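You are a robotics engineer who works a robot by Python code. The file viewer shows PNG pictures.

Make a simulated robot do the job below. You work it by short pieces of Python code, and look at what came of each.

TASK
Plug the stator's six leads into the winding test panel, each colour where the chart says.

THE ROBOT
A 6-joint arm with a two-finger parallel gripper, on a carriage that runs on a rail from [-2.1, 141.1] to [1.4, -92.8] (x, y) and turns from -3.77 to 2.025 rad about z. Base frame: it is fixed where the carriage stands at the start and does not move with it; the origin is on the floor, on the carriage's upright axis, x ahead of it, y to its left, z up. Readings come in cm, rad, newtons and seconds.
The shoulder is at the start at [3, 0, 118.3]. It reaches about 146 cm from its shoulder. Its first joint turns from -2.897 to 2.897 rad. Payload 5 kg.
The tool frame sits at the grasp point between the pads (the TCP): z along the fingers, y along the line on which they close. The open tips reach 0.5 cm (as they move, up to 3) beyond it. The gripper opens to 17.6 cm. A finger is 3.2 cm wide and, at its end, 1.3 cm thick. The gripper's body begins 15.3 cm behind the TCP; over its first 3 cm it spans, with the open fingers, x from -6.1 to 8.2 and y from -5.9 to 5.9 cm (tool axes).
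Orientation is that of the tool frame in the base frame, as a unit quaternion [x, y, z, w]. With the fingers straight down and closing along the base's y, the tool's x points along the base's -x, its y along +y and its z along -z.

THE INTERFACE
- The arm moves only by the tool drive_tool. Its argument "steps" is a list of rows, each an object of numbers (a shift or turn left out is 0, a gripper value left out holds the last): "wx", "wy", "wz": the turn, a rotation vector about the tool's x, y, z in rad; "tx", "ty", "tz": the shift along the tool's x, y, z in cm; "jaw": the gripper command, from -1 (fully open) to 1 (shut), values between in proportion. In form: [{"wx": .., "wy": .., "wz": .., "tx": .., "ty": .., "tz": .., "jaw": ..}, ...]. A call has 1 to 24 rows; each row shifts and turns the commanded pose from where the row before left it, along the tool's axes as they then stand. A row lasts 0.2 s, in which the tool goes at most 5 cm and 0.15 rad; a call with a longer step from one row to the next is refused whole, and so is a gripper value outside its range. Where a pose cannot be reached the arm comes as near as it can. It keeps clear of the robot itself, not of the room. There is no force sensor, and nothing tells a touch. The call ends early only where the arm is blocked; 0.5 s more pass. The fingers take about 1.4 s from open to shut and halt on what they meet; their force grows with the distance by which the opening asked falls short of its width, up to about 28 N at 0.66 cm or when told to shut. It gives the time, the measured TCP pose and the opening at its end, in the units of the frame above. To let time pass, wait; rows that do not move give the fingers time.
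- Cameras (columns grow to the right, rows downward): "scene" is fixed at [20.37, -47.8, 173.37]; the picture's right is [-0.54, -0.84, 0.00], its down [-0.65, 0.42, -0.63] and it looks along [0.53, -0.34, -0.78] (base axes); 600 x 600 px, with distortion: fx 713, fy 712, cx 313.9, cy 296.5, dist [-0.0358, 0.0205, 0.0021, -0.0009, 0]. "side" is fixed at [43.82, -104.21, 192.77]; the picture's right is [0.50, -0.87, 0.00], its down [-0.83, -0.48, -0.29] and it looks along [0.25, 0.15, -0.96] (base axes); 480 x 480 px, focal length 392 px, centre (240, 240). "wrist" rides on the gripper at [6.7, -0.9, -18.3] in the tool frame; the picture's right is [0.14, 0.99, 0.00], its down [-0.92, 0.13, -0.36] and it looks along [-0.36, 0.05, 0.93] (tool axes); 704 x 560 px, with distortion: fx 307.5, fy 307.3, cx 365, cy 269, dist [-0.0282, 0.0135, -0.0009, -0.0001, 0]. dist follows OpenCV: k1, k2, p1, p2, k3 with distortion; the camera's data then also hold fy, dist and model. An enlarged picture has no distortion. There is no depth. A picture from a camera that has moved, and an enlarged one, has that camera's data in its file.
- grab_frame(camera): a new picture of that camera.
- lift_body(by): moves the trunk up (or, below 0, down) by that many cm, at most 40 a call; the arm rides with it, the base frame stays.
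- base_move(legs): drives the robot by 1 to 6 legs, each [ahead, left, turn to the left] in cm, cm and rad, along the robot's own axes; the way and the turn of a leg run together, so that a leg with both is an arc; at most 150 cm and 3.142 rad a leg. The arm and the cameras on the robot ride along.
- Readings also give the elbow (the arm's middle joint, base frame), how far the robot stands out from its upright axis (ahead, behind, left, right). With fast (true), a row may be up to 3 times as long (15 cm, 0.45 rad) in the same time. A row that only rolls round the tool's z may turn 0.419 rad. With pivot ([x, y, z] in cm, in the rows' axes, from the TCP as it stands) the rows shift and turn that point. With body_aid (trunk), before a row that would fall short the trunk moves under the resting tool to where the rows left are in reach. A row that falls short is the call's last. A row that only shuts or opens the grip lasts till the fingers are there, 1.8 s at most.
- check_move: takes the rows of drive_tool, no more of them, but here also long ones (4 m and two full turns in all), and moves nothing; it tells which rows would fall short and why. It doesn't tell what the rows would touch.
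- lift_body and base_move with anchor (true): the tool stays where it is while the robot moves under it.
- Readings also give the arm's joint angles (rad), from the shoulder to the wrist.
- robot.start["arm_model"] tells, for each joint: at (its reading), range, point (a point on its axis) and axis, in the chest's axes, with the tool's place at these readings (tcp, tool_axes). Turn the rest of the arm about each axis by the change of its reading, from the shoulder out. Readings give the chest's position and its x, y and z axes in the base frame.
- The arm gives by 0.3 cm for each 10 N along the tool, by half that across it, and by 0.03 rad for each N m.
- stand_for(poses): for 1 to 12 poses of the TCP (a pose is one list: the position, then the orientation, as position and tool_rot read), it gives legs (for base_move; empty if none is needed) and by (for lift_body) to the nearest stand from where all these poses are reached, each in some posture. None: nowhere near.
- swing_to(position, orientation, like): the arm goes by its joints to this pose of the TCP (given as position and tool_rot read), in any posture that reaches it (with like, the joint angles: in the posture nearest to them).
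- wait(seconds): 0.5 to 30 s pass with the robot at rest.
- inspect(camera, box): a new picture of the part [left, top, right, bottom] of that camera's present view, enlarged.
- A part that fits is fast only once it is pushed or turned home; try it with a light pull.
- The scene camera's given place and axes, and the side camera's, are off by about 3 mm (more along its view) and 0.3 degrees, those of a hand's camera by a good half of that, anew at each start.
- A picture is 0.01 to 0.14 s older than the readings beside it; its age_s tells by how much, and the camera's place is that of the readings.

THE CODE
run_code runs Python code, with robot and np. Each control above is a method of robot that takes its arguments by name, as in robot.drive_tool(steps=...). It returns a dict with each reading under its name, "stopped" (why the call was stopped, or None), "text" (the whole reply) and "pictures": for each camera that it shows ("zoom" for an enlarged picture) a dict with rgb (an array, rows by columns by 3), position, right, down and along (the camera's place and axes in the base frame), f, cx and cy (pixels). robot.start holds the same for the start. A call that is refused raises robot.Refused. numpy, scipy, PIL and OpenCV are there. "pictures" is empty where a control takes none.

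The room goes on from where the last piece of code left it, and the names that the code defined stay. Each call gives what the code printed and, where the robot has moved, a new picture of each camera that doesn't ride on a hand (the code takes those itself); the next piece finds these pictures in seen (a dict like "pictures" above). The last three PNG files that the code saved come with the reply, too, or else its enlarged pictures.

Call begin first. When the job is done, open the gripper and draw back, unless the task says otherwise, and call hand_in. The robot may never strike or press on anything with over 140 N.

Request:
begin()

```text
The code runs in /workdir/runs/start0.
time_s: 0.0
position: [15.88, -75.58, 106.85]
tool_rot: [0.0, 1.0, 0.0, 0.0]
gripper_width: 17.61
joint angles: [1.401, 0.592, 0.0, 1.752, 0.0, 0.798, -1.401]
elbow: [9.55, -39.31, 169.54]
trunk travel left (down, up): [-15.0, 20.0]
robot x, y, heading: [-0.05, 0.11, -0.003]
stands out: [24.7, 24.7, 164.3, 116.0]
chest position: [0.08, -0.03, 118.36]
chest axes: [[1.0, 0.0, 0.0], [0.0, 1.0, 0.0], [0.0, 0.0, 1.0]]
at 0 s; pictures: scene, side
```

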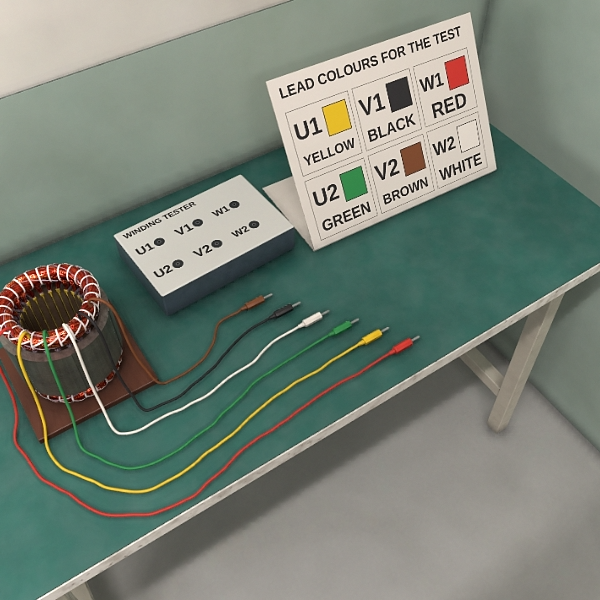

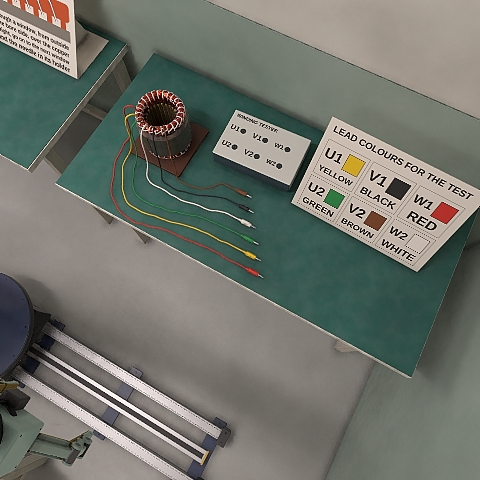

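```python
s=robot.start
for k,v in s.items():
    if k not in('pictures',): print(k,':',v)
for k,p in s['pictures'].items():
    print(k,{a:b for a,b in p.items() if a!='rgb'})
from PIL import Image
r=robot.inspect(camera='scene',box=[220,260,440,400]); Image.fromarray(r['pictures']['zoom']['rgb']).save('a.png')
print({a:b for a,b in r['pictures']['zoom'].items() if a!='rgb'})
r=robot.inspect(camera='scene',box=[105,160,305,330]); Image.fromarray(r['pictures']['zoom']['rgb']).save('b.png')
r=robot.grab_frame(camera='wrist'); Image.fromarray(r['pictures']['wrist']['rgb']).save('c.png')
print({a:b for a,b in r['pictures']['wrist'].items() if a!='rgb'})
```

```text
stopped : None
text : time_s: 0.0
position: [15.88, -75.58, 106.85]
tool_rot: [0.0, 1.0, 0.0, 0.0]
gripper_width: 17.61
joint angles: [1.401, 0.592, 0.0, 1.752, 0.0, 0.798, -1.401]
elbow: [9.55, -39.31, 169.54]
trunk travel left (down, up): [-15.0, 20.0]
robot x, y, heading: [-0.05, 0.11, -0.003]
stands out: [24.7, 24.7, 164.3, 116.0]
chest position: [0.08, -0.03, 118.36]
chest axes: [[1.0, 0.0, 0.0], [0.0, 1.0, 0.0], [0.0, 0.0, 1.0]]
time_s : 0.0
position : [15.88, -75.58, 106.85]
tool_rot : [0.0, 1.0, 0.0, 0.0]
gripper_width : 17.61
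joint angles : [1.401, 0.592, 0.0, 1.752, 0.0, 0.798, -1.401]
elbow : [9.55, -39.31, 169.54]
trunk travel left (down, up) : [-15.0, 20.0]
robot x, y, heading : [-0.05, 0.11, -0.003]
stands out : [24.7, 24.7, 164.3, 116.0]
chest position : [0.08, -0.03, 118.36]
chest axes : [[1.0, 0.0, 0.0], [0.0, 1.0, 0.0], [0.0, 0.0, 1.0]]
arm_model : {'at': [1.40202, 0.59149, 0.0, 1.75283, 0.0, 0.79744, -1.4022], 'range': [[-2.86234, 2.86234], [-1.46608, 2.05949], [0.0, 0.0], [0.03491, 2.56563], [-2.86234, 2.86234], [-2.00713, 2.00713], [-3.00197, 3.00197]], 'point': [[3.0, 0.0, -17.8], [3.0, 0.0, 0.0], [4.82, -10.71, 16.18], [9.71, -39.39, 51.42], [12.05, -53.11, 44.12], [15.89, -75.67, 21.77], [15.89, -75.67, 14.77]], 'axis': [[0.0, 0.0, -1.0], [0.9858, 0.1679, 0.0], [0.0, 0.0, 0.0], [0.9858, 0.1679, 0.0], [0.1201, -0.7054, -0.6986], [0.9858, 0.1679, 0.0], [-0.0001, 0.0001, -1.0]], 'slides': [False, False, False, False, False, False, False], 'tcp': [15.89, -75.67, -11.53], 'tool_axes': [[-1.0, -0.0001, 0.0001], [-0.0001, 1.0, 0.0001], [-0.0001, 0.0001, -1.0]]}
scene {'position': array([ 20.37, -47.8 , 173.37]), 'right': array([-0.5416, -0.8407,  0.    ]), 'down': array([-0.6518,  0.4199, -0.6315]), 'along': array([ 0.5309, -0.342 , -0.7753]), 'f': 713.0, 'cx': 313.9, 'cy': 296.5, 'fy': 712.0, 'dist': array([-0.0358,  0.0205,  0.0021, -0.0009,  0.    ]), 'model': 'radial', 'age_s': 0.094}
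wrist {'position': array([  9.12, -76.54, 125.28]), 'right': array([-1.386e-01,  9.904e-01, -3.000e-04]), 'down': array([0.9231, 0.1293, 0.3621]), 'along': array([ 0.3587,  0.0499, -0.9321]), 'f': 307.5, 'cx': 365.0, 'cy': 269.0, 'fy': 307.3, 'dist': array([-0.0282,  0.0135, -0.0009, -0.0001,  0.    ]), 'model': 'radial', 'age_s': 0.035}
side {'position': array([  43.82, -104.21,  192.77]), 'right': array([ 0.4972, -0.8676,  0.    ]), 'down': array([-0.8296, -0.4755, -0.2927]), 'along': array([ 0.254 ,  0.1456, -0.9562]), 'f': 392.4, 'cx': 240.0, 'cy': 240.0, 'age_s': 0.089}
{'position': array([ 20.37, -47.8 , 173.37]), 'right': array([-0.5416, -0.8407,  0.    ]), 'down': array([-0.6518,  0.4199, -0.6315]), 'along': array([ 0.5309, -0.342 , -0.7753]), 'f': 1941.3, 'cx': 255.8, 'cy': 208.5, 'age_s': 0.094}
{'position': array([  9.12, -76.54, 125.28]), 'right': array([-1.386e-01,  9.904e-01, -3.000e-04]), 'down': array([0.9231, 0.1293, 0.3621]), 'along': array([ 0.3587,  0.0499, -0.9321]), 'f': 307.5, 'cx': 365.0, 'cy': 269.0, 'fy': 307.3, 'dist': array([-0.0282,  0.0135, -0.0009, -0.0001,  0.    ]), 'model': 'radial', 'age_s': 0.035}
at 0 s; pictures: a.png, b.png, c.png
```

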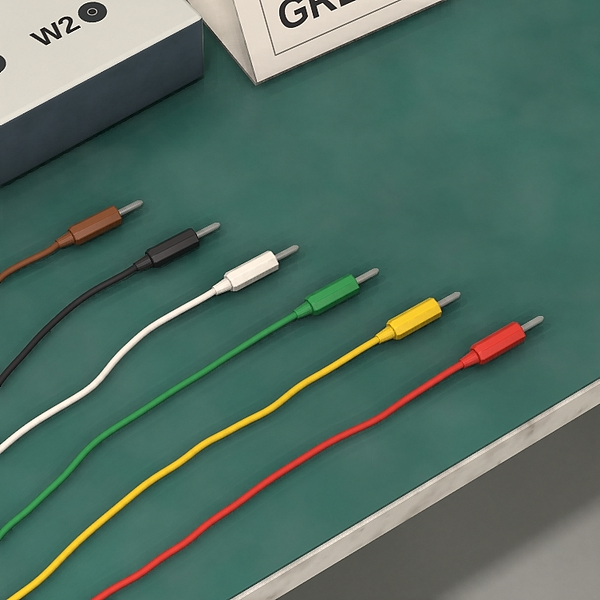

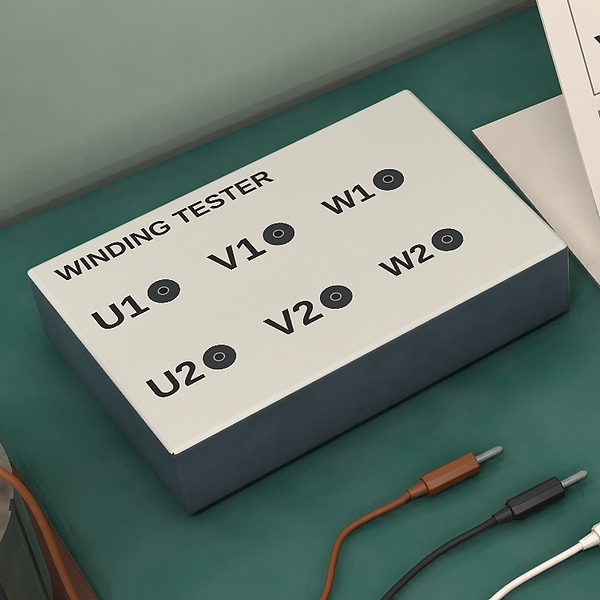

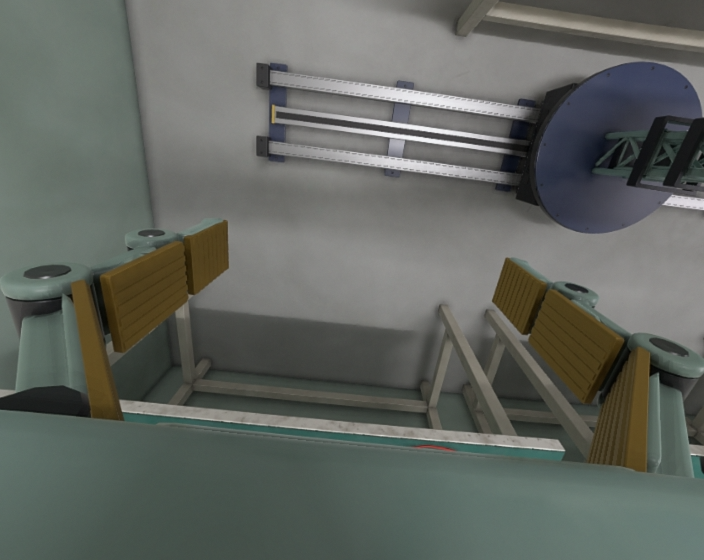

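```python
import cv2
from scipy.spatial.transform import Rotation as Rot
np.set_printoptions(precision=3,suppress=True)
def save(p,name): Image.fromarray(p['rgb']).save(name)
def zoom(cam,box,name=None):
    p=robot.inspect(camera=cam,box=[int(b) for b in box])['pictures']['zoom']
    if name: save(p,name)
    return p
def ray(p,u,v):
    f=p['f'];fy=p.get('fy',f)
    if 'dist' in p:
        K=np.array([[f,0,p['cx']],[0,fy,p['cy']],[0,0,1.]])
        x,y=cv2.undistortPoints(np.array([[[u,v]]],float),K,np.array(p['dist'],float))[0,0]
    else: x,y=(u-p['cx'])/f,(v-p['cy'])/fy
    d=x*np.array(p['right'])+y*np.array(p['down'])+np.array(p['along'])
    return np.array(p['position'],float),d/np.linalg.norm(d)
def proj(p,X):
    d=np.array(X,float)-p['position']
    x,y,z=d@p['right'],d@p['down'],d@p['along']
    x/=z;y/=z
    if 'dist' in p:
        k1,k2,p1,p2,k3=p['dist'];r2=x*x+y*y
        m=1+k1*r2+k2*r2*r2+k3*r2**3
        x,y=x*m+2*p1*x*y+p2*(r2+2*x*x),y*m+p1*(r2+2*y*y)+2*p2*x*y
    return np.array([p['f']*x+p['cx'],p.get('fy',p['f'])*y+p['cy']])
def tri(obs):
    A=np.zeros((3,3));b=np.zeros(3);rs=[ray(*o) for o in obs]
    for o,d in rs:
        M=np.eye(3)-np.outer(d,d);A+=M;b+=M@o
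    X=np.linalg.solve(A,b)
    return X,[round(float(np.linalg.norm(np.cross(X-o,d))),3) for o,d in rs]
def onz(p,u,v,z):
    o,d=ray(p,u,v);return o+d*(z-o[2])/d[2]
sA=zoom('scene',[220,260,440,400]); sB=zoom('scene',[105,160,305,330])
dA=zoom('side',[200,180,300,280],'a.png'); dB=zoom('side',[205,100,315,210],'b.png')
zoom('scene',[255,0,505,260],'c.png');
```

```text
at 0 s; pictures: a.png, b.png, c.png
```

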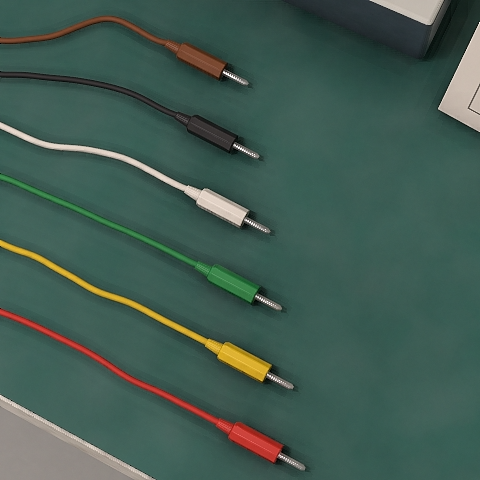

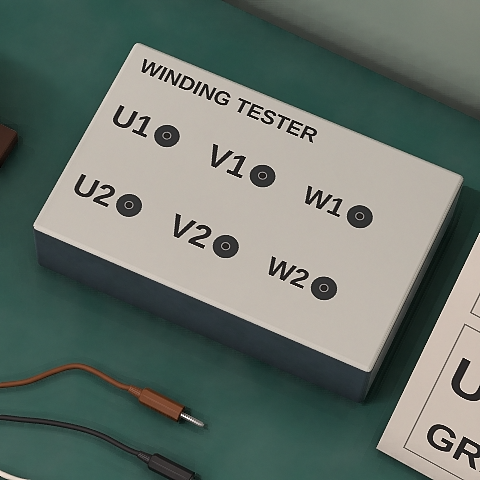

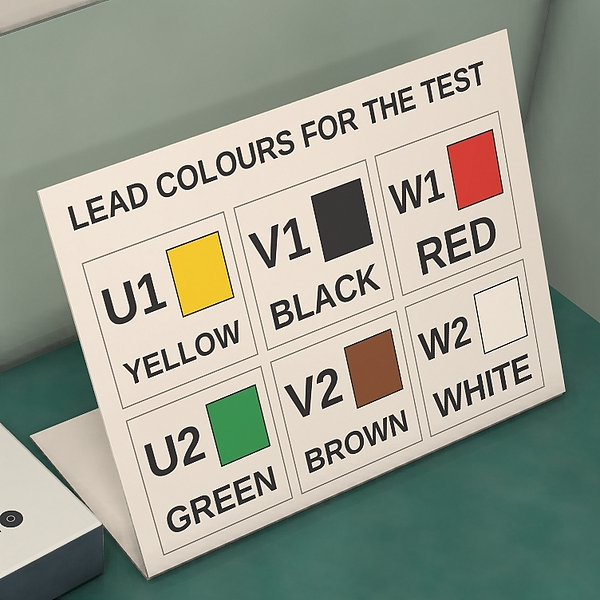

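```python
so={'U1':((163,290),(166.5,135.5)),'V1':((278.5,233.5),(262.5,175.5)),'W1':((388,179),(359.5,216)),'U2':((219,356.5),(128.5,205)),'V2':((336,296.5),(225.5,246)),'W2':((446.5,239),(323.5,288)),
'cFL':((174,453),(34,228)),'cFR':((567,247),(369,372)),'cBR':((407,89),(464,176)),'cBL':((27,270),(136,42)),'botFR':((568,309),(364,402)),'botFL':((192,516),(39,267))}
S0={}
for k,(a,b) in so.items():
    X,e=tri([(sB,*a),(dB,*b)]);S0[k]=X;print(k,X,e)
pl={'brown':((143,203),(249,83),(72,236),(180,50)),'black':((219,225),(260,156),(150,259),(190,123)),'white':((298,248),(271,232),(228,282),(199,196)),'green':((378,270),(283,309),(309,306),(211,273)),'yellow':((459,294),(294,387),(391,330),(221,351)),'red':((543,318),(305,468),(475,355),(232,431))}
P0={}
for k,(a,b,c,d) in pl.items():
    X,e=tri([(sA,*a),(dA,*b)]);Y,e2=tri([(sA,*c),(dA,*d)]);P0[k]=(X,Y);print(k,X,e,Y,e2,np.linalg.norm(X-Y))
sc=s['pictures']['scene'];sd=s['pictures']['side']
print('stator top',tri([(sc,48,302),(sd,161,108)]))
print('chart TL',tri([(sc,267,82),(sd,332,117)]),'BL',tri([(sc,314,250),(sd,291,203)]),'TR',tri([(sc,470,13),(sd,479,183)]),tri([(sc,496,169),(sd,418,271)]))
```

```text
U1 [103.746 -70.953  86.206] [0.455, 0.455]
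V1 [104.314 -78.453  86.163] [0.431, 0.431]
W1 [104.852 -85.922  86.196] [0.427, 0.427]
U2 [ 97.572 -71.404  86.157] [0.435, 0.435]
V2 [ 98.135 -78.905  86.148] [0.418, 0.418]
W2 [ 98.675 -86.369  86.174] [0.439, 0.439]
cFL [ 92.844 -66.47   85.919] [0.464, 0.464]
cFR [ 94.759 -92.039  85.788] [0.399, 0.399]
cBR [111.459 -90.831  85.978] [0.407, 0.407]
cBL [109.432 -65.152  86.121] [0.453, 0.453]
botFR [ 95.156 -92.198  80.147] [0.384, 0.384]
botFL [ 92.751 -66.538  80.503] [0.472, 0.472]
brown [ 87.774 -83.249  80.487] [0.323, 0.323] [ 87.556 -78.229  80.771] [0.431, 0.431] 5.033071379147258
black [ 83.774 -86.306  80.428] [0.346, 0.346] [ 83.484 -81.318  80.754] [0.436, 0.436] 5.006976502055709
white [ 79.669 -89.401  80.408] [0.356, 0.356] [ 79.432 -84.305  80.843] [0.428, 0.428] 5.120909565914673
green [ 75.628 -92.51   80.445] [0.373, 0.373] [ 75.441 -87.457  80.67 ] [0.442, 0.442] 5.060842805056591
yellow [ 71.578 -95.533  80.434] [0.348, 0.348] [ 71.355 -90.499  80.739] [0.446, 0.446] 5.048639706382468
red [ 67.44  -98.577  80.555] [0.324, 0.324] [ 67.3   -93.575  80.71 ] [0.432, 0.432] 5.005994608513513
stator top (array([ 92.527, -50.176,  96.194]), [0.045, 0.045])
chart TL (array([106.885, -94.948, 106.848]), [0.356, 0.356]) BL (array([ 92.18 , -94.581,  80.74 ]), [0.506, 0.506]) TR (array([ 104.152, -133.07 ,  109.681]), [1.138, 1.138]) (array([  91.6  , -136.847,   80.433]), [0.302, 0.302])
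at 0 s; pictures: none, as the robot has not moved
```

```python
from scipy.optimize import least_squares
am=s['arm_model']
AT=np.array(am['at']);PT=np.array(am['point']);AX=np.array(am['axis']);RG=np.array(am['range'])
def fk(q,chest):
    R=np.eye(3);t=np.zeros(3);pts=[]
    for i in range(7):
        pts.append(R@PT[i]+t+chest)
        if i==2: continue
        a=AX[i]/np.linalg.norm(AX[i]);Ri=Rot.from_rotvec(a*(q[i]-AT[i])).as_matrix()
        t=t+R@(PT[i]-Ri@PT[i]);R=R@Ri
    return R@np.array(am['tcp'])+t+chest,R@np.array(am['tool_axes']).T,pts
def ik(p,R,chest,q0):
    def f(q):
        pp,RR,_=fk(q,chest);return np.r_[pp-p,30*Rot.from_matrix(RR@R.T).as_rotvec(),q[2]]
    r=least_squares(f,q0);return r.x,r.cost
Z=np.array([0,0,1.])
def Rxz(x,z):
    z=np.array(z,float);z/=np.linalg.norm(z);x=np.array(x,float);x-=z*(x@z);x/=np.linalg.norm(x);return np.c_[x,np.cross(z,x),z]
def Rpick(a,th): return Rxz(np.cos(th)*a+np.sin(th)*Z,np.sin(th)*a-np.cos(th)*Z)
def Rins(az,th):
    h=np.array([np.cos(az),np.sin(az),0]);return Rxz(-np.sin(th)*h-np.cos(th)*Z,np.cos(th)*h-np.sin(th)*Z)
th=np.radians(40)
for by in (-20,-35,-50,-90):
  for bz in (118.4,103.4):
    ch=np.array([0,by,bz]);q=AT.copy();print('base',by,bz)
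    for nm,p,R in [('vert',[70,-85,100],Rot.from_euler('z',0).as_matrix()@np.diag([-1,1,-1.])),('vert90',[70,-85,100],Rpick(np.array([0,-1.,0]),0)),('red',[67,-92,83],Rpick(np.array([0,-1.,0]),th)),('brown',[87,-77,83],Rpick(np.array([0,-1.,0]),th)),('vert90',[80,-80,100],Rpick(np.array([0,-1.,0]),0)),('vert',[85,-80,100],np.diag([-1,1,-1.])),('mid',[92,-80,95],Rins(0,1.1)),('W1',[102,-86,91],Rins(0,th)),('U2',[95,-71,91],Rins(0,th))]:
        q,c=ik(np.array(p,float),R,ch,q)
        if nm in('red','brown','W1','U2','mid'):print('  ',nm,q,round(c,3),fk(q,ch)[2][3])
```

```text
base -20 118.4
   red [ 0.669  1.01   0.     1.69  -1.636  0.53  -0.725] 0.0 [ 48.041 -55.607 149.126]
   brown [ 0.401  1.099 -0.     1.414 -1.174  0.697 -1.005] 0.0 [ 58.167 -43.377 143.91 ]
   mid [ 0.682  0.971 -0.     1.295  0.557  0.571 -1.109] 0.0 [ 46.604 -55.407 151.35 ]
   W1 [ 0.732  1.148  0.     1.166  1.402  0.546 -1.897] 0.0 [ 48.454 -60.825 140.935]
   U2 [ 0.654  0.979  0.     1.641  1.987  0.535 -2.503] 0.0 [ 47.762 -54.337 150.926]
base -20 103.4
   red [ 0.669  0.823 -0.     1.702 -1.341  0.544 -1.069] 0.0 [ 42.766 -51.436 144.279]
   brown [ 0.401  0.931 -0.     1.426 -1.019  0.768 -1.213] 0.0 [ 53.443 -41.375 138.602]
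   mid [ 0.682  0.847 -0.     1.219  0.434  0.748 -0.954] 0.0 [ 43.093 -52.556 143.065]
   W1 [ 0.732  1.    -0.     1.157  1.165  0.591 -1.617] 0.0 [ 45.484 -58.157 134.701]
   U2 [ 0.654  0.803 -0.     1.633  1.669  0.488 -2.139] 0.0 [ 42.557 -50.345 145.293]
base -35 118.4
   red [ 0.508  0.953 -0.     1.901 -1.716  0.604 -0.452] 0.0 [ 51.565 -62.01  152.349]
   brown [ 0.24   1.052  0.     1.555 -1.178  0.742 -0.822] 0.0 [ 59.961 -48.965 146.703]
   mid [ 0.547  0.863 -0.     1.564  0.68   0.385 -1.14 ] 0.0 [ 47.64  -62.186 157.243]
   W1 [ 0.607  1.034  0.     1.479  1.861  0.473 -2.314] 0.0 [ 50.742 -68.135 147.782]
   U2 [ 0.496  0.914  0.     1.853  2.391  0.564 -2.809] 0.0 [ 50.643 -60.798 154.527]
base -35 103.4
   red [ 0.508  0.746  0.     1.913 -1.43   0.603 -0.798] 0.0 [ 44.406 -58.029 148.075]
   brown [ 0.24   0.875  0.     1.567 -1.028  0.817 -1.032] 0.0 [ 54.222 -47.558 141.599]
   mid [ 0.547  0.719  0.     1.495  0.457  0.565 -0.891] 0.0 [ 42.444 -59.021 149.311]
   W1 [ 0.607  0.869 -0.     1.471  1.516  0.453 -1.929] 0.0 [ 46.148 -64.947 141.897]
   U2 [ 0.496  0.718  0.     1.846  2.1    0.436 -2.478] 0.0 [ 43.574 -56.971 149.353]
base -50 118.4
   red [ 0.311  0.923  0.     2.042 -1.667  0.662 -0.276] 0.0 [ 54.889 -66.697 154.028]
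   brown [ 0.066  1.032 -0.     1.62  -1.104  0.801 -0.713] 0.0 [ 60.929 -53.858 147.895]
   mid [ 0.386  0.791  0.     1.747  0.82   0.236 -1.153] 0.0 [ 48.736 -68.57  160.873]
   W1 [ 0.455  0.962 -0.     1.693  2.31   0.474 -2.674] 0.0 [ 53.157 -74.572 151.883]
   U2 [ 0.306  0.876  0.     1.994  2.732  0.618 -3.002] 0.0 [ 53.34  -65.901 156.527]
base -50 103.4
   red [ 0.311  0.697 -0.     2.054 -1.394  0.671 -0.622] 0.0 [ 45.998 -63.836 150.308]
   brown [ 0.066  0.85   0.     1.631 -0.973  0.888 -0.91 ] 0.0 [ 54.654 -53.44  142.905]
   mid [ 0.386  0.632  0.     1.68   0.429  0.423 -0.742] 0.0 [ 41.938 -65.809 153.144]
   W1 [ 0.455  0.781 -0.     1.686  1.955  0.372 -2.285] 0.0 [ 46.957 -71.535 146.349]
   U2 [ 0.306  0.664 -0.     1.987  2.547  0.425 -2.79 ] 0.0 [ 44.565 -63.129 151.78 ]
base -90 118.4
   red [-0.294  0.921  0.     2.05  -1.099  0.762 -0.238] 0.0 [ 55.112 -74.198 154.111]
   brown [-0.389  1.094  0.     1.428 -0.746  1.068 -0.66 ] 0.0 [ 58.328 -67.337 144.203]
   mid [-0.135  0.742 -0.     1.878 -0.842  0.081  0.961] 0.0 [ 49.805 -83.662 163.23 ]
   W1 [-0.054  0.9    0.     1.902  0.082 -0.534 -0.035] 0.0 [ 56.603 -87.081 155.262]
   U2 [-0.278  0.873  0.     2.008  0.368 -0.625 -0.121] 0.0 [ 53.642 -75.529 156.696]
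base -90 103.4
   red [-0.294  0.695  0.     2.062 -0.928  0.876 -0.487] 0.0 [ 46.106 -76.929 150.428]
   brown [-0.389  0.925  0.     1.44  -0.697  1.186 -0.775] 0.0 [ 53.511 -69.31  138.913]
   mid [-0.135  0.57   0.     1.81  -0.207  0.3    0.318] 0.0 [ 41.518 -84.786 155.648]
   W1 [-0.054  0.699  0.     1.895  0.13  -0.327 -0.088] 0.0 [ 48.191 -87.539 150.223]
   U2 [-0.278  0.659 -0.     2.     0.536 -0.425 -0.314] 0.0 [ 44.679 -78.09  151.997]
at 0 s; pictures: none, as the robot has not moved
```

```python
print('wall foot',onz(sd,330,440,0),onz(sd,370,380,0))
st={'jaw':-1.0}
def upd(r):
    st['p']=np.array(r['position'],float);st['R']=Rot.from_quat(r['tool_rot']).as_matrix();st['r']=r
    return r
def show(r=None):
    r=r or st['r'];print('t',r['time_s'],'p',r['position'],'q',r['tool_rot'],'w',r['gripper_width'],'j',r['joint angles'],'stopped',r['stopped'])
def rows_to(p0,R0,p1,R1,ms=4.0,mr=0.12):
    w=Rot.from_matrix(R0.T@R1).as_rotvec();d=np.array(p1,float)-p0
    n=int(max(1,np.ceil(np.linalg.norm(d)/ms),np.ceil(np.linalg.norm(w)/mr)));rows=[]
    for i in range(n):
        Ri=R0@Rot.from_rotvec(w*i/n).as_matrix();t=Ri.T@d/n
        rows.append(dict(tx=float(t[0]),ty=float(t[1]),tz=float(t[2]),wx=float(w[0]/n),wy=float(w[1]/n),wz=float(w[2]/n)))
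    return rows
def drive(rows):
    for i in range(0,len(rows),24):
        r=upd(robot.drive_tool(steps=rows[i:i+24]))
        if r['stopped']: print('STOPPED',r['text']);return r
    return r
def goto(p,R=None,ms=4.0,mr=0.12):
    R=st['R'] if R is None else R
    r=drive(rows_to(st['p'],st['R'],p,R,ms,mr))
    print('  goto err',st['p']-p,Rot.from_matrix(st['R']@R.T).as_rotvec())
    return r
def jaw(j):
    st['jaw']=j;return drive([dict(jaw=float(j))])
def wrist(name=None):
    p=robot.grab_frame(camera='wrist')['pictures']['wrist']
    if name: save(p,name)
    return p
r=upd(robot.base_move(legs=[[0,-25,0]]));print(r['text'])
RV=np.diag([-1,1,-1.])
goto([40,-90,118],RV);show()
r=goto([68,-85,112],RV);show();print(r.keys())
w0=wrist('a.png')
```

```text
wall foot [  34.264 -155.786    0.   ] [  66.127 -160.822    0.   ]
time_s: 2.1
position: [16.2, -101.26, 106.74]
tool_rot: [0.0, 1.0, 0.001, 0.0]
gripper_width: 17.61
joint angles: [1.401, 0.592, 0.0, 1.752, 0.0, 0.798, -1.403]
elbow: [10.02, -65.22, 169.93]
trunk travel left (down, up): [-15.0, 20.0]
robot x, y, heading: [0.44, -25.76, 0.004]
stands out: [24.7, 24.7, 190.0, 90.4]
chest position: [0.36, -25.69, 118.28]
chest axes: [[1.0, 0.0002, -0.0001], [-0.0002, 1.0, 0.0001], [0.0001, -0.0001, 1.0]]
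  goto err [0.41 0.12 0.04] [-0.002  0.002  0.002]
t 4.3 p [40.41, -89.88, 118.04] q [-0.001, 1.0, -0.001, -0.001] w 17.61 j [1.047, 0.461, 0.0, 1.719, -0.005, 0.962, -1.045] stopped None
  goto err [-0.49  0.05 -0.05] [0.    0.012 0.002]
t 6.4 p [67.51, -84.95, 111.95] q [-0.001, 1.0, 0.0, -0.006] w 17.61 j [0.742, 0.695, 0.0, 1.41, -0.009, 1.045, -0.738] stopped None
dict_keys(['stopped', 'text', 'time_s', 'position', 'tool_rot', 'gripper_width', 'joint angles', 'elbow', "joints allow a turn about the tool's z of", 'trunk travel left (down, up)', 'robot x, y, heading', 'stands out', 'chest position', 'chest axes', 'pictures'])
at 6 s; pictures: scene, side, a.png
```

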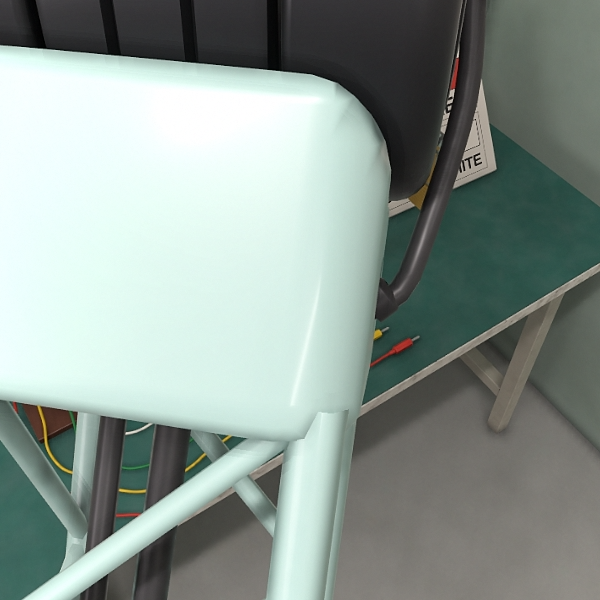

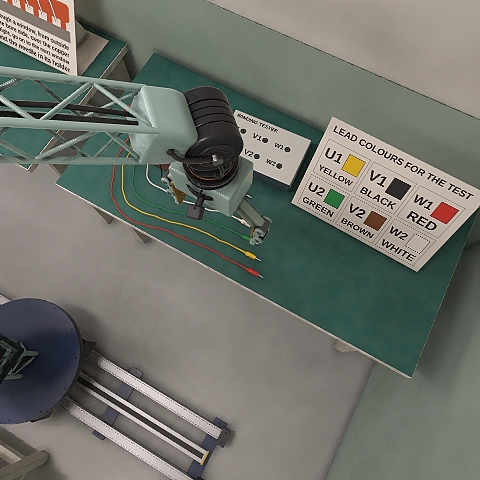

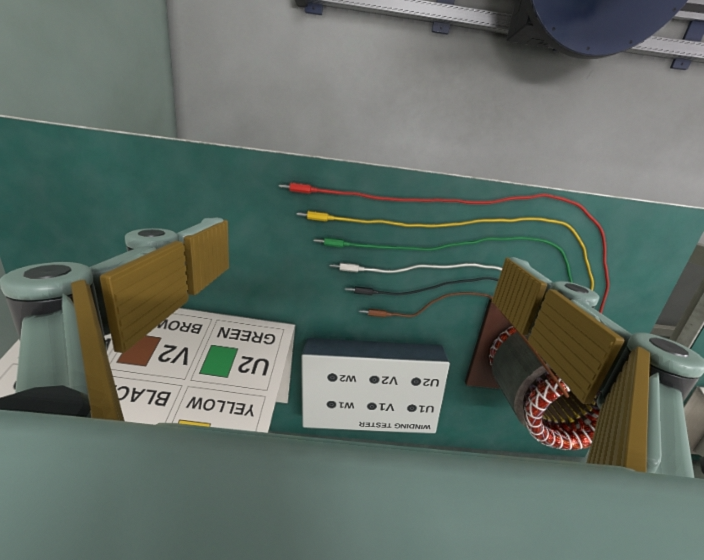

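```python
print(r['text'])
print({a:b for a,b in w0.items() if a!='rgb'})
r=jaw(0.6);show(); w1=wrist('a.png')
r=jaw(0.86);show(); w2=wrist('b.png')
r=robot.wait(seconds=1);upd(r);show()
zoom('wrist',[265,170,465,370],'c.png');
```

```text
time_s: 6.4
position: [67.51, -84.95, 111.95]
tool_rot: [-0.001, 1.0, 0.0, -0.006]
gripper_width: 17.61
joint angles: [0.742, 0.695, 0.0, 1.41, -0.009, 1.045, -0.738]
elbow: [36.42, -55.78, 165.35]
joints allow a turn about the tool's z of: [3.665, -2.269]
trunk travel left (down, up): [-15.0, 20.0]
robot x, y, heading: [0.78, -25.64, 0.002]
stands out: [74.6, 24.7, 190.0, 90.4]
chest position: [0.31, -25.74, 118.28]
chest axes: [[1.0, 0.0001, 0.0004], [-0.0001, 1.0, -0.0001], [-0.0004, 0.0001, 1.0]]
{'position': array([ 61.09, -85.91, 130.58]), 'right': array([-0.137,  0.991,  0.001]), 'down': array([0.928, 0.128, 0.351]), 'along': array([ 0.347,  0.049, -0.936]), 'f': 307.5, 'cx': 365.0, 'cy': 269.0, 'fy': 307.3, 'dist': array([-0.028,  0.013, -0.001, -0.   ,  0.   ]), 'model': 'radial', 'age_s': 0.041}
t 7.7 p [67.61, -85.05, 112.04] q [0.0, 1.0, 0.0, -0.001] w 3.51 j [0.747, 0.689, 0.0, 1.419, -0.002, 1.035, -0.745] stopped None
t 8.3 p [67.62, -85.06, 112.03] q [0.0, 1.0, 0.0, -0.001] w 1.28 j [0.747, 0.689, 0.0, 1.419, -0.002, 1.035, -0.745] stopped None
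t 9.3 p [67.62, -85.06, 112.03] q [0.0, 1.0, 0.0, -0.001] w 1.28 j [0.747, 0.689, 0.0, 1.419, -0.002, 1.035, -0.745] stopped None
at 9 s; pictures: scene, side, a.png, b.png, c.png
```

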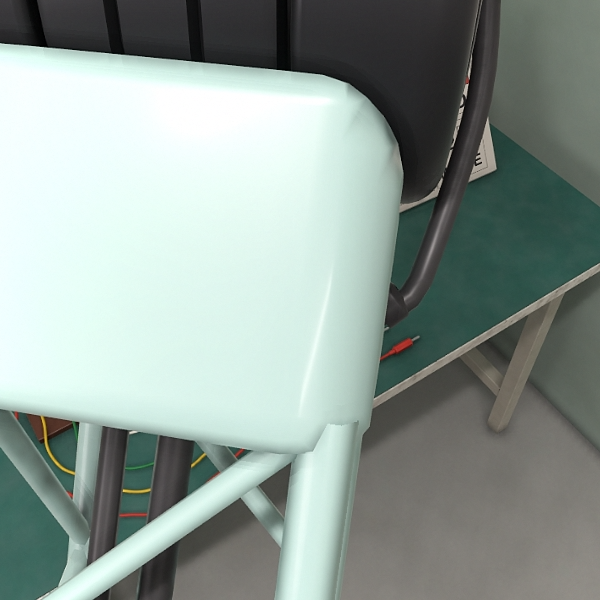

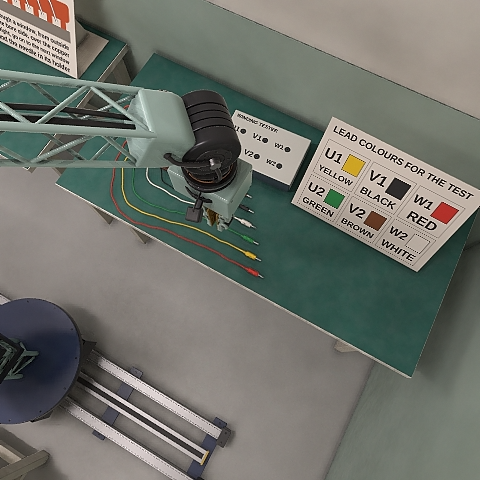

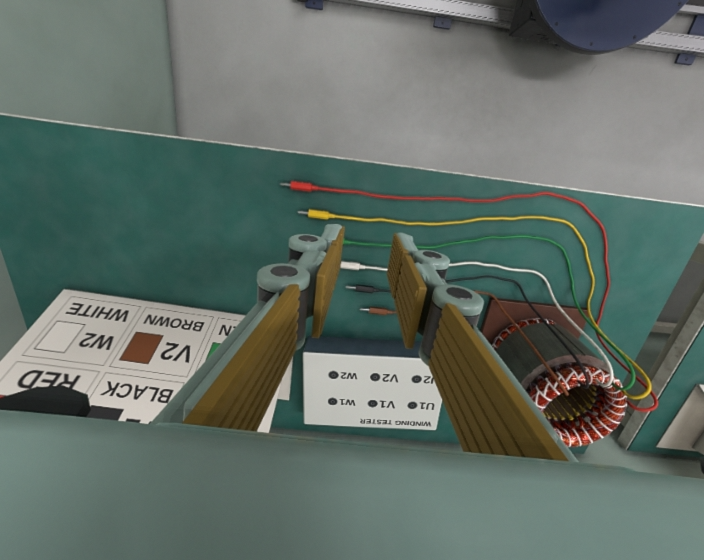

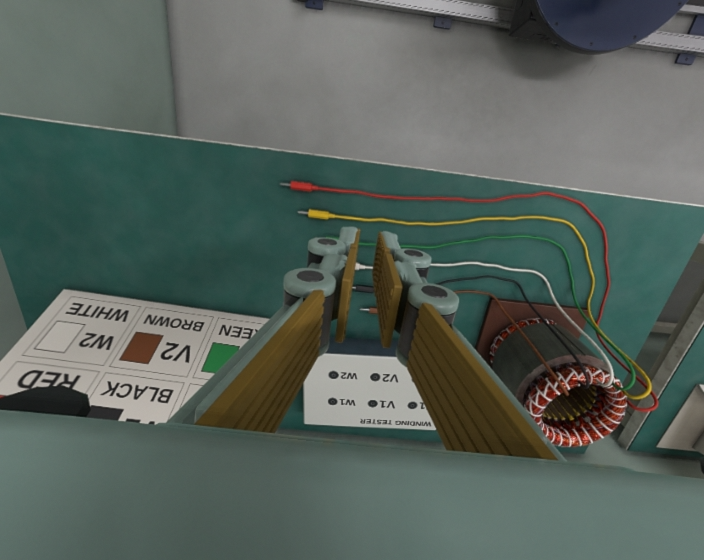

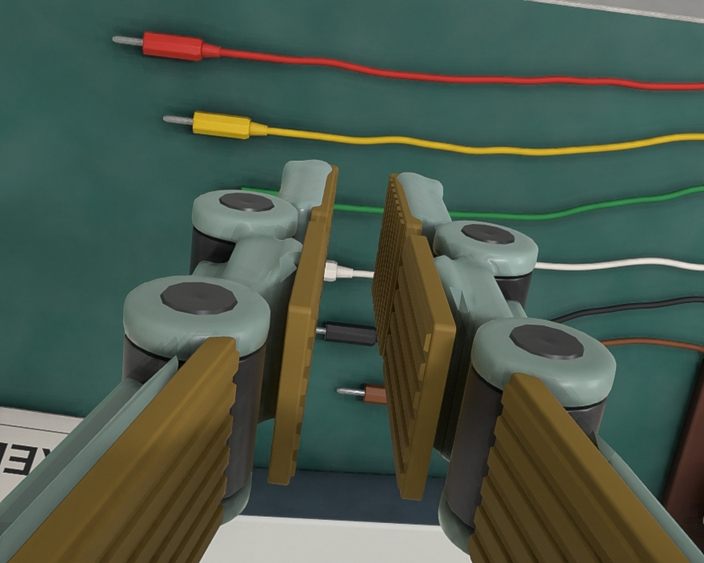

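```python
def totool(p):
    q=dict(p);R=st['R'];q['position']=R.T@(p['position']-st['p'])
    for k in('right','down','along'): q[k]=R.T@p[k]
    return q
zz=zoom('wrist',[320,215,430,325],'a.png');t=totool(zz);print({a:np.round(b,4) for a,b in t.items() if a!='rgb'},zz['rgb'].shape)
print(repr(list(zz['right'])),list(zz['position']))
zf1=t
r=jaw(0.6);robot.wait(seconds=0.5);zf2=totool(zoom('wrist',[320,215,430,325],'b.png'))
zoom('side',[170,160,270,260],'c.png');
```

```text
{'position': array([  6.807,  -0.88 , -18.386]), 'right': array([ 0.138,  0.99 , -0.001]), 'down': array([-0.923,  0.128, -0.362]), 'along': array([-0.359,  0.051,  0.932]), 'f': np.float64(1569.8), 'cx': np.float64(300.7), 'cy': np.float64(276.1), 'age_s': np.float64(0.048)} (563, 704, 3)
[np.float64(-0.1378), np.float64(0.9904), np.float64(0.0013)] [np.float64(60.85), np.float64(-85.94), np.float64(130.43)]
at 11 s; pictures: scene, side, a.png, b.png, c.png
```

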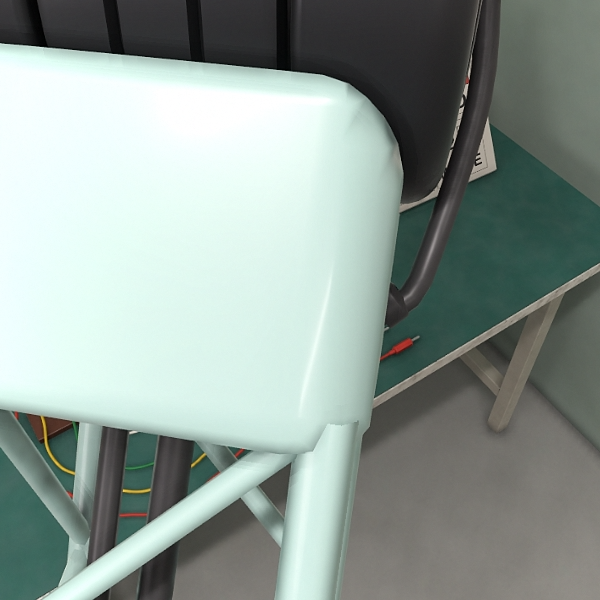

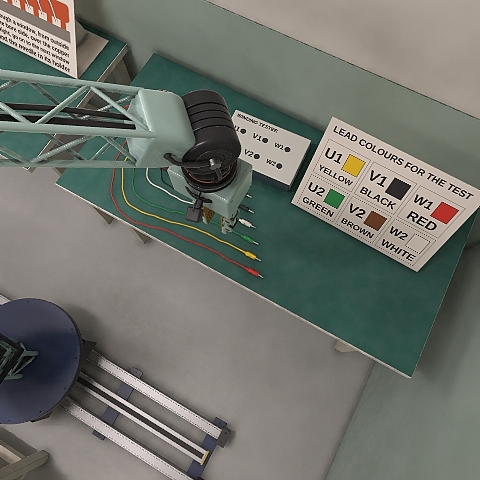

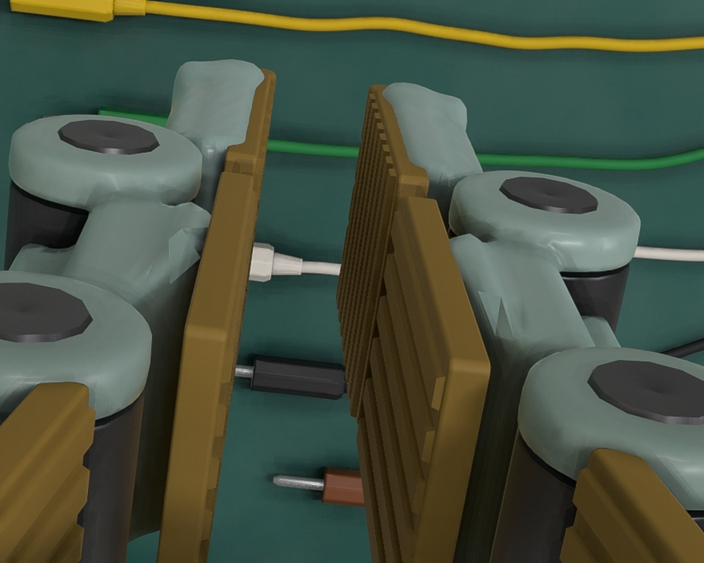

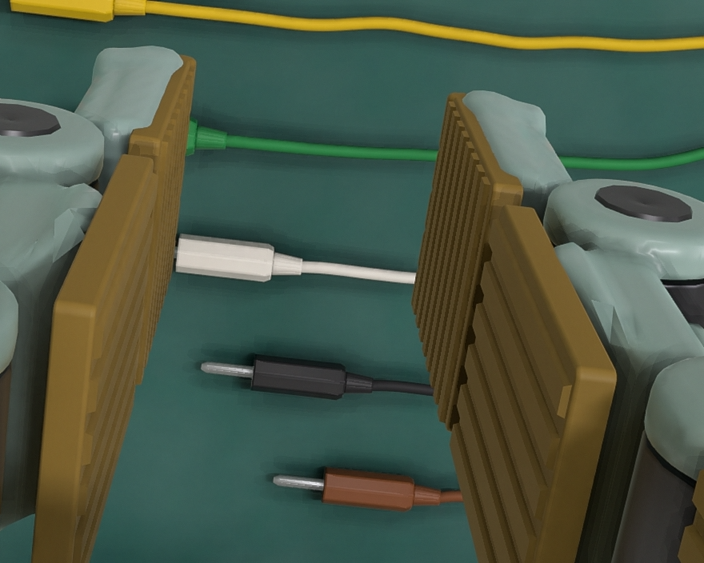

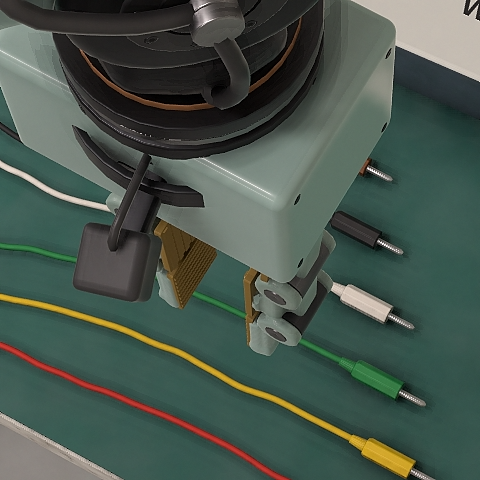

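```python
def onplane(p,u,v,n,c):
    o,d=ray(p,u,v);n=np.array(n,float);return o+d*(c-o@n)/(d@n)
for zf,pts in((zf1,[(371,86,1.6),(336,302,-1.6),(276,70,1.6),(398,178,1.6),(352,416,-1.6)]),(zf2,[(448,93,1.6),(412,303,-1.6),(196,57,1.6),(174,270,-1.6),(493,186,1.6),(449,430,-1.6)])):
    for u,v,x in pts: print(u,v,onplane(zf,u,v,[1,0,0],x))
def settle(t=0.6):
    return upd(robot.wait(seconds=t))
def go(p,R=None,ms=4.0,mr=0.12):
    R=st['R'] if R is None else R
    p=np.array(p,float)
    r=drive(rows_to(st['p'],st['R'],p,R,ms,mr))
    if r['stopped']: return r
    settle()
    print('  go',p,'err',st['p']-p,Rot.from_matrix(st['R']@R.T).as_rotvec())
    return st['r']
jaw(-1);settle()
go([95,-78,104],RV);show()
V=[]
def snap(tag,name=None):
    p=wrist(name);p['tp']=st['p'].copy();p['tR']=st['R'].copy();p['tag']=tag;V.append(p);return p
p=snap('v0','a.png');print(totool(p)['position'])
```

```text
371 86 [1.6   0.844 2.713]
336 302 [-1.6    0.826  2.602]
276 70 [ 1.6   -0.478  2.889]
398 178 [ 1.6    0.976 -1.396]
352 416 [-1.6    0.943 -1.061]
448 93 [1.6   1.938 2.911]
412 303 [-1.6    1.962  2.946]
196 57 [ 1.6   -1.599  3.011]
174 270 [-1.6   -1.558  3.037]
493 186 [ 1.6    2.092 -1.217]
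449 430 [-1.6    2.146 -1.113]
  go [ 95. -78. 104.] err [ 0.07 -0.06  0.04] [ 0.002 -0.002  0.   ]
t 15.5 p [95.07, -78.06, 104.04] q [0.0, 1.0, 0.001, 0.001] w 17.54 j [0.518, 1.066, 0.0, 0.777, 0.003, 1.297, -0.518] stopped None
[  6.683  -0.783 -18.505]
at 15 s; pictures: scene, side, a.png
```

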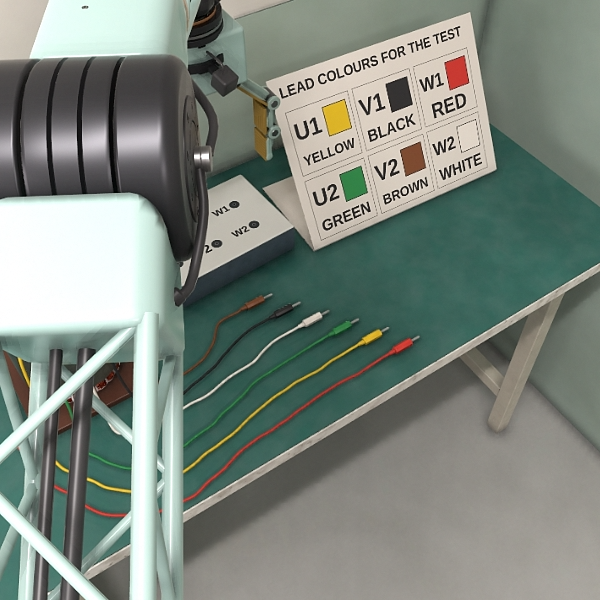

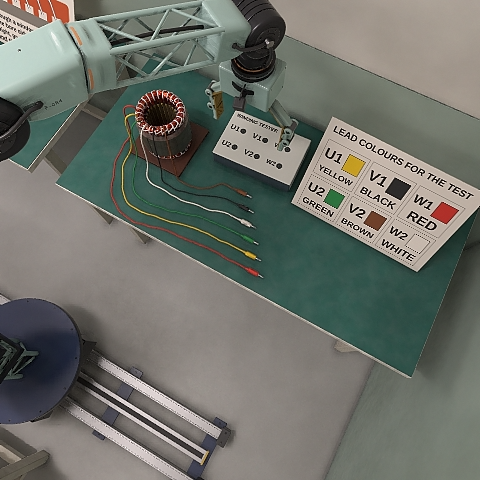

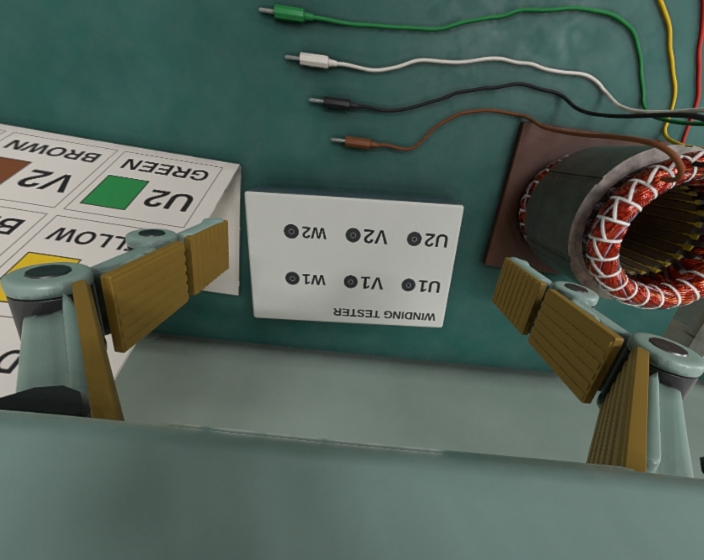

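```python
jaw(0.0)
go([98,-77,95],RV);show()
p=snap('v1','a.png')
def zoomat(X,half=30,name=None,cam='wrist',p=None):
    p=p or robot.grab_frame(camera=cam)['pictures'][cam]
    u,v=proj(p,X);H,W=p['rgb'].shape[:2];hv=half*H/W
    u=np.clip(u,half,W-half);v=np.clip(v,hv,H-hv)
    return zoom(cam,[round(u-half),round(v-hv),round(u+half),round(v+hv)],name)
z=zoomat(S0['V2'],40,'b.png',p=p);print(z['f'])
z=zoomat((S0['V2']+S0['V1'])/2,130,'c.png',p=p)
```

```text
go [ 98. -77.  95.] err [ 0.18 -0.13  0.18] [ 0.002 -0.004  0.   ]
t 18.4 p [98.18, -77.13, 95.18] q [0.0, 1.0, 0.001, 0.002] w 8.78 j [0.497, 1.18, 0.0, 0.712, 0.003, 1.248, -0.497] stopped None
2700.2
at 18 s; pictures: scene, side, a.png, b.png, c.png
```

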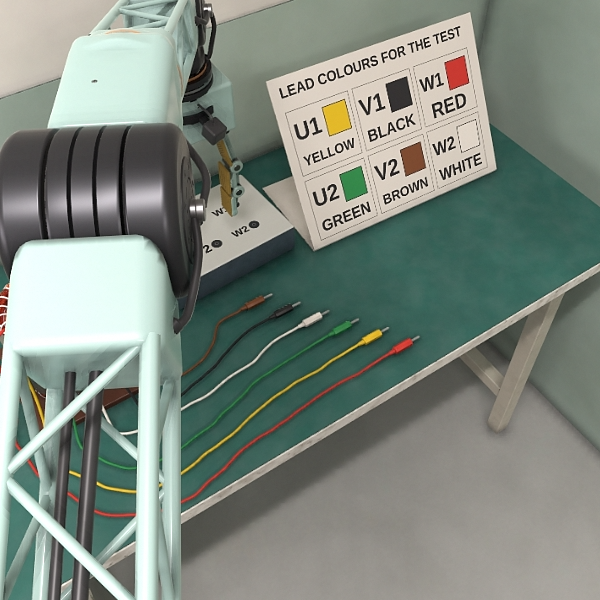

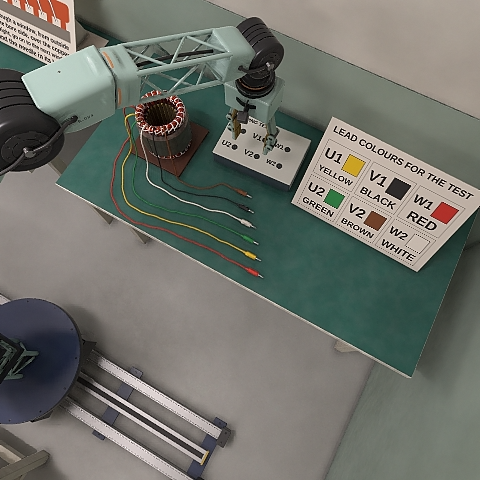

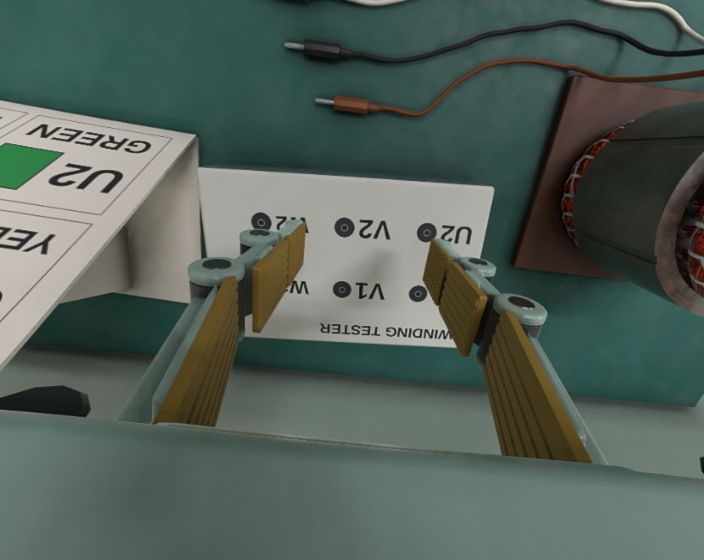

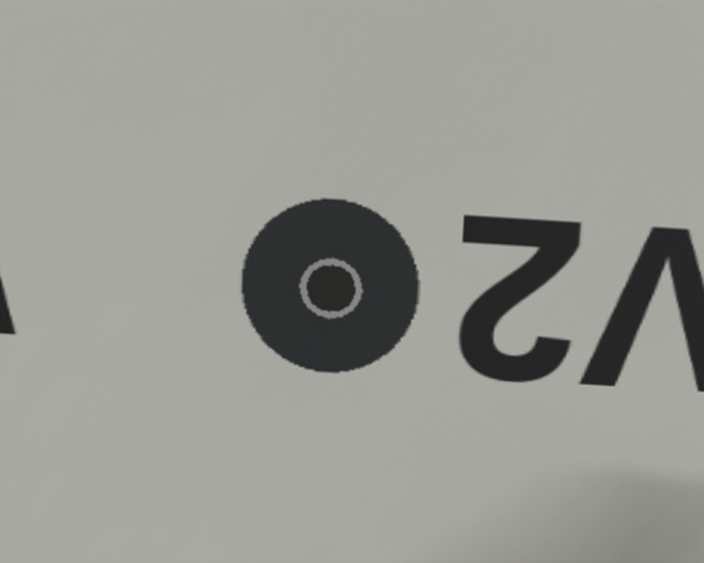

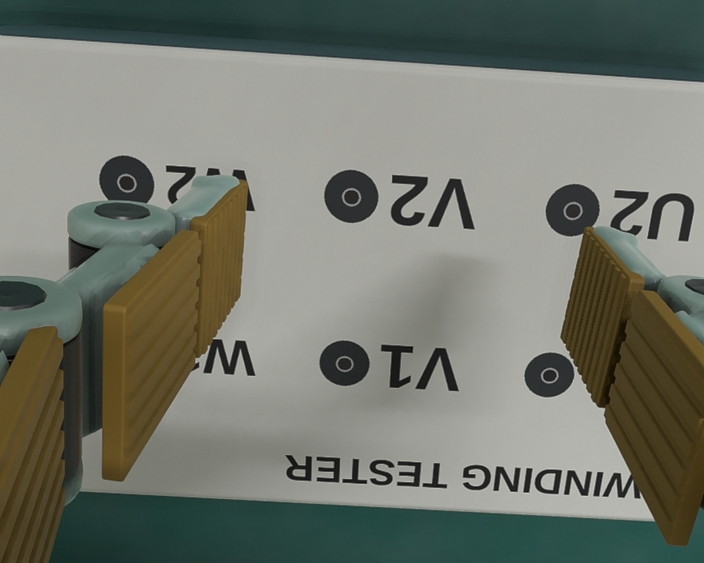

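```python
from scipy import ndimage as ndi
names=['U1','V1','W1','U2','V2','W2']
def findring(z,X,dbg=False):
    g=z['rgb'].astype(float).mean(2);u,v=proj(z,X);d=np.linalg.norm(X-z['position']);s_=z['f']/d
    bg=np.percentile(g,85);dark=g<0.5*bg
    fill=ndi.binary_fill_holes(dark);lab,n=ndi.label(fill);best=None
    el=abs((X-z['position'])[2])/d
    for i in range(1,n+1):
        m=lab==i;A=m.sum();A0=np.pi*(0.9*s_)**2*el
        if not 0.7*A0<A<2.2*A0: continue
        cy,cx=ndi.center_of_mass(m)
        if np.hypot(cx-u,cy-v)>1.3*s_: continue
        inner=ndi.binary_erosion(m,iterations=max(2,int(0.12*s_*el)))
        base=np.median(g[inner]);top=np.percentile(g[inner],99)
        if top-base<20: continue
        ring=inner&(g>base+0.45*(top-base))
        ys,xs=np.nonzero(ring)
        if len(xs)<20: continue
        hull=cv2.convexHull(np.c_[xs,ys].astype(np.int32));M=cv2.moments(hull)
        if M['m00']==0: continue
        ratio=M['m00']/(np.pi*(0.315*s_)**2*el)
        if dbg: print(A/A0,ratio)
        if 0.7<ratio<1.7: best=(M['m10']/M['m00'],M['m01']/M['m00'])
    return best
def norm_xy(z,u,v): return np.array([(u-z['cx'])/z['f'],(v-z['cy'])/z['f']])
SK={k:S0[k].copy() for k in names}
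def sockets(p,which=names,dbg=False):
    out={}
    for k in which:
        u,v=proj(p,SK[k])
        if not(30<u<674 and 30<v<420): continue
        z=zoomat(SK[k],45,p=p);c=findring(z,SK[k],dbg)
        if c: out[k]=norm_xy(z,*c)
    return out
def view(tag,name=None):
    p=snap(tag,name);p['sk']=sockets(p)
    print(tag,{k:np.round((v*307.5+[365,269])-proj({a:b for a,b in p.items() if a!='dist'},SK[k]),1).tolist() for k,v in p['sk'].items()})
    return p
V=[];view('a')
jaw(-0.6)
go([96,-76,102],RV);view('b')
go([90,-78,100],Rins(0,np.radians(70)));view('c')
go([94,-78,97],Rins(0,np.radians(55)));view('d')
go([97,-77,95],Rins(0,np.radians(42)));view('e','a.png');show()
```

```text
a {'U1': [-2.1, 0.6], 'V1': [-1.8, 0.8], 'V2': [-2.0, 0.7], 'W2': [-2.3, 0.8]}
  go [ 96. -76. 102.] err [-0.1  -0.04 -0.1 ] [-0.006  0.     0.002]
b {'U1': [-1.9, 0.7], 'V1': [-1.5, 0.8], 'W1': [-1.4, 0.9], 'U2': [-2.0, 0.9], 'V2': [-1.6, 1.0], 'W2': [-1.6, 1.0]}
  go [ 90. -78. 100.] err [0.04 0.19 0.01] [ 0.005  0.005 -0.007]
c {'U1': [0.5, 1.0], 'V1': [0.7, 1.1], 'W1': [0.6, 1.0], 'U2': [0.7, 1.2], 'V2': [0.8, 1.2], 'W2': [0.6, 1.1]}
  go [ 94. -78.  97.] err [-0.16 -0.13 -0.07] [-0.002  0.002  0.006]
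d {'U1': [-0.9, 0.5], 'V1': [-0.6, 0.6], 'W1': [-0.6, 0.4], 'U2': [-0.9, 1.0], 'V2': [-0.5, 0.8], 'W2': [-0.6, 0.6]}
  go [ 97. -77.  95.] err [ 0.01 -0.22  0.23] [-0.004 -0.003  0.   ]
e {'U1': [0.0, 0.6], 'V1': [0.3, 1.0], 'W1': [0.2, 1.0], 'U2': [0.1, 1.2], 'V2': [0.5, 1.4], 'W2': [0.2, 1.2]}
t 26.4 p [97.01, -77.22, 95.23] q [-0.001, 0.913, -0.002, 0.408] w 14.15 j [0.641, 0.937, 0.0, 1.588, 1.796, 0.473, -2.288] stopped None
at 26 s; pictures: scene, side, a.png
```

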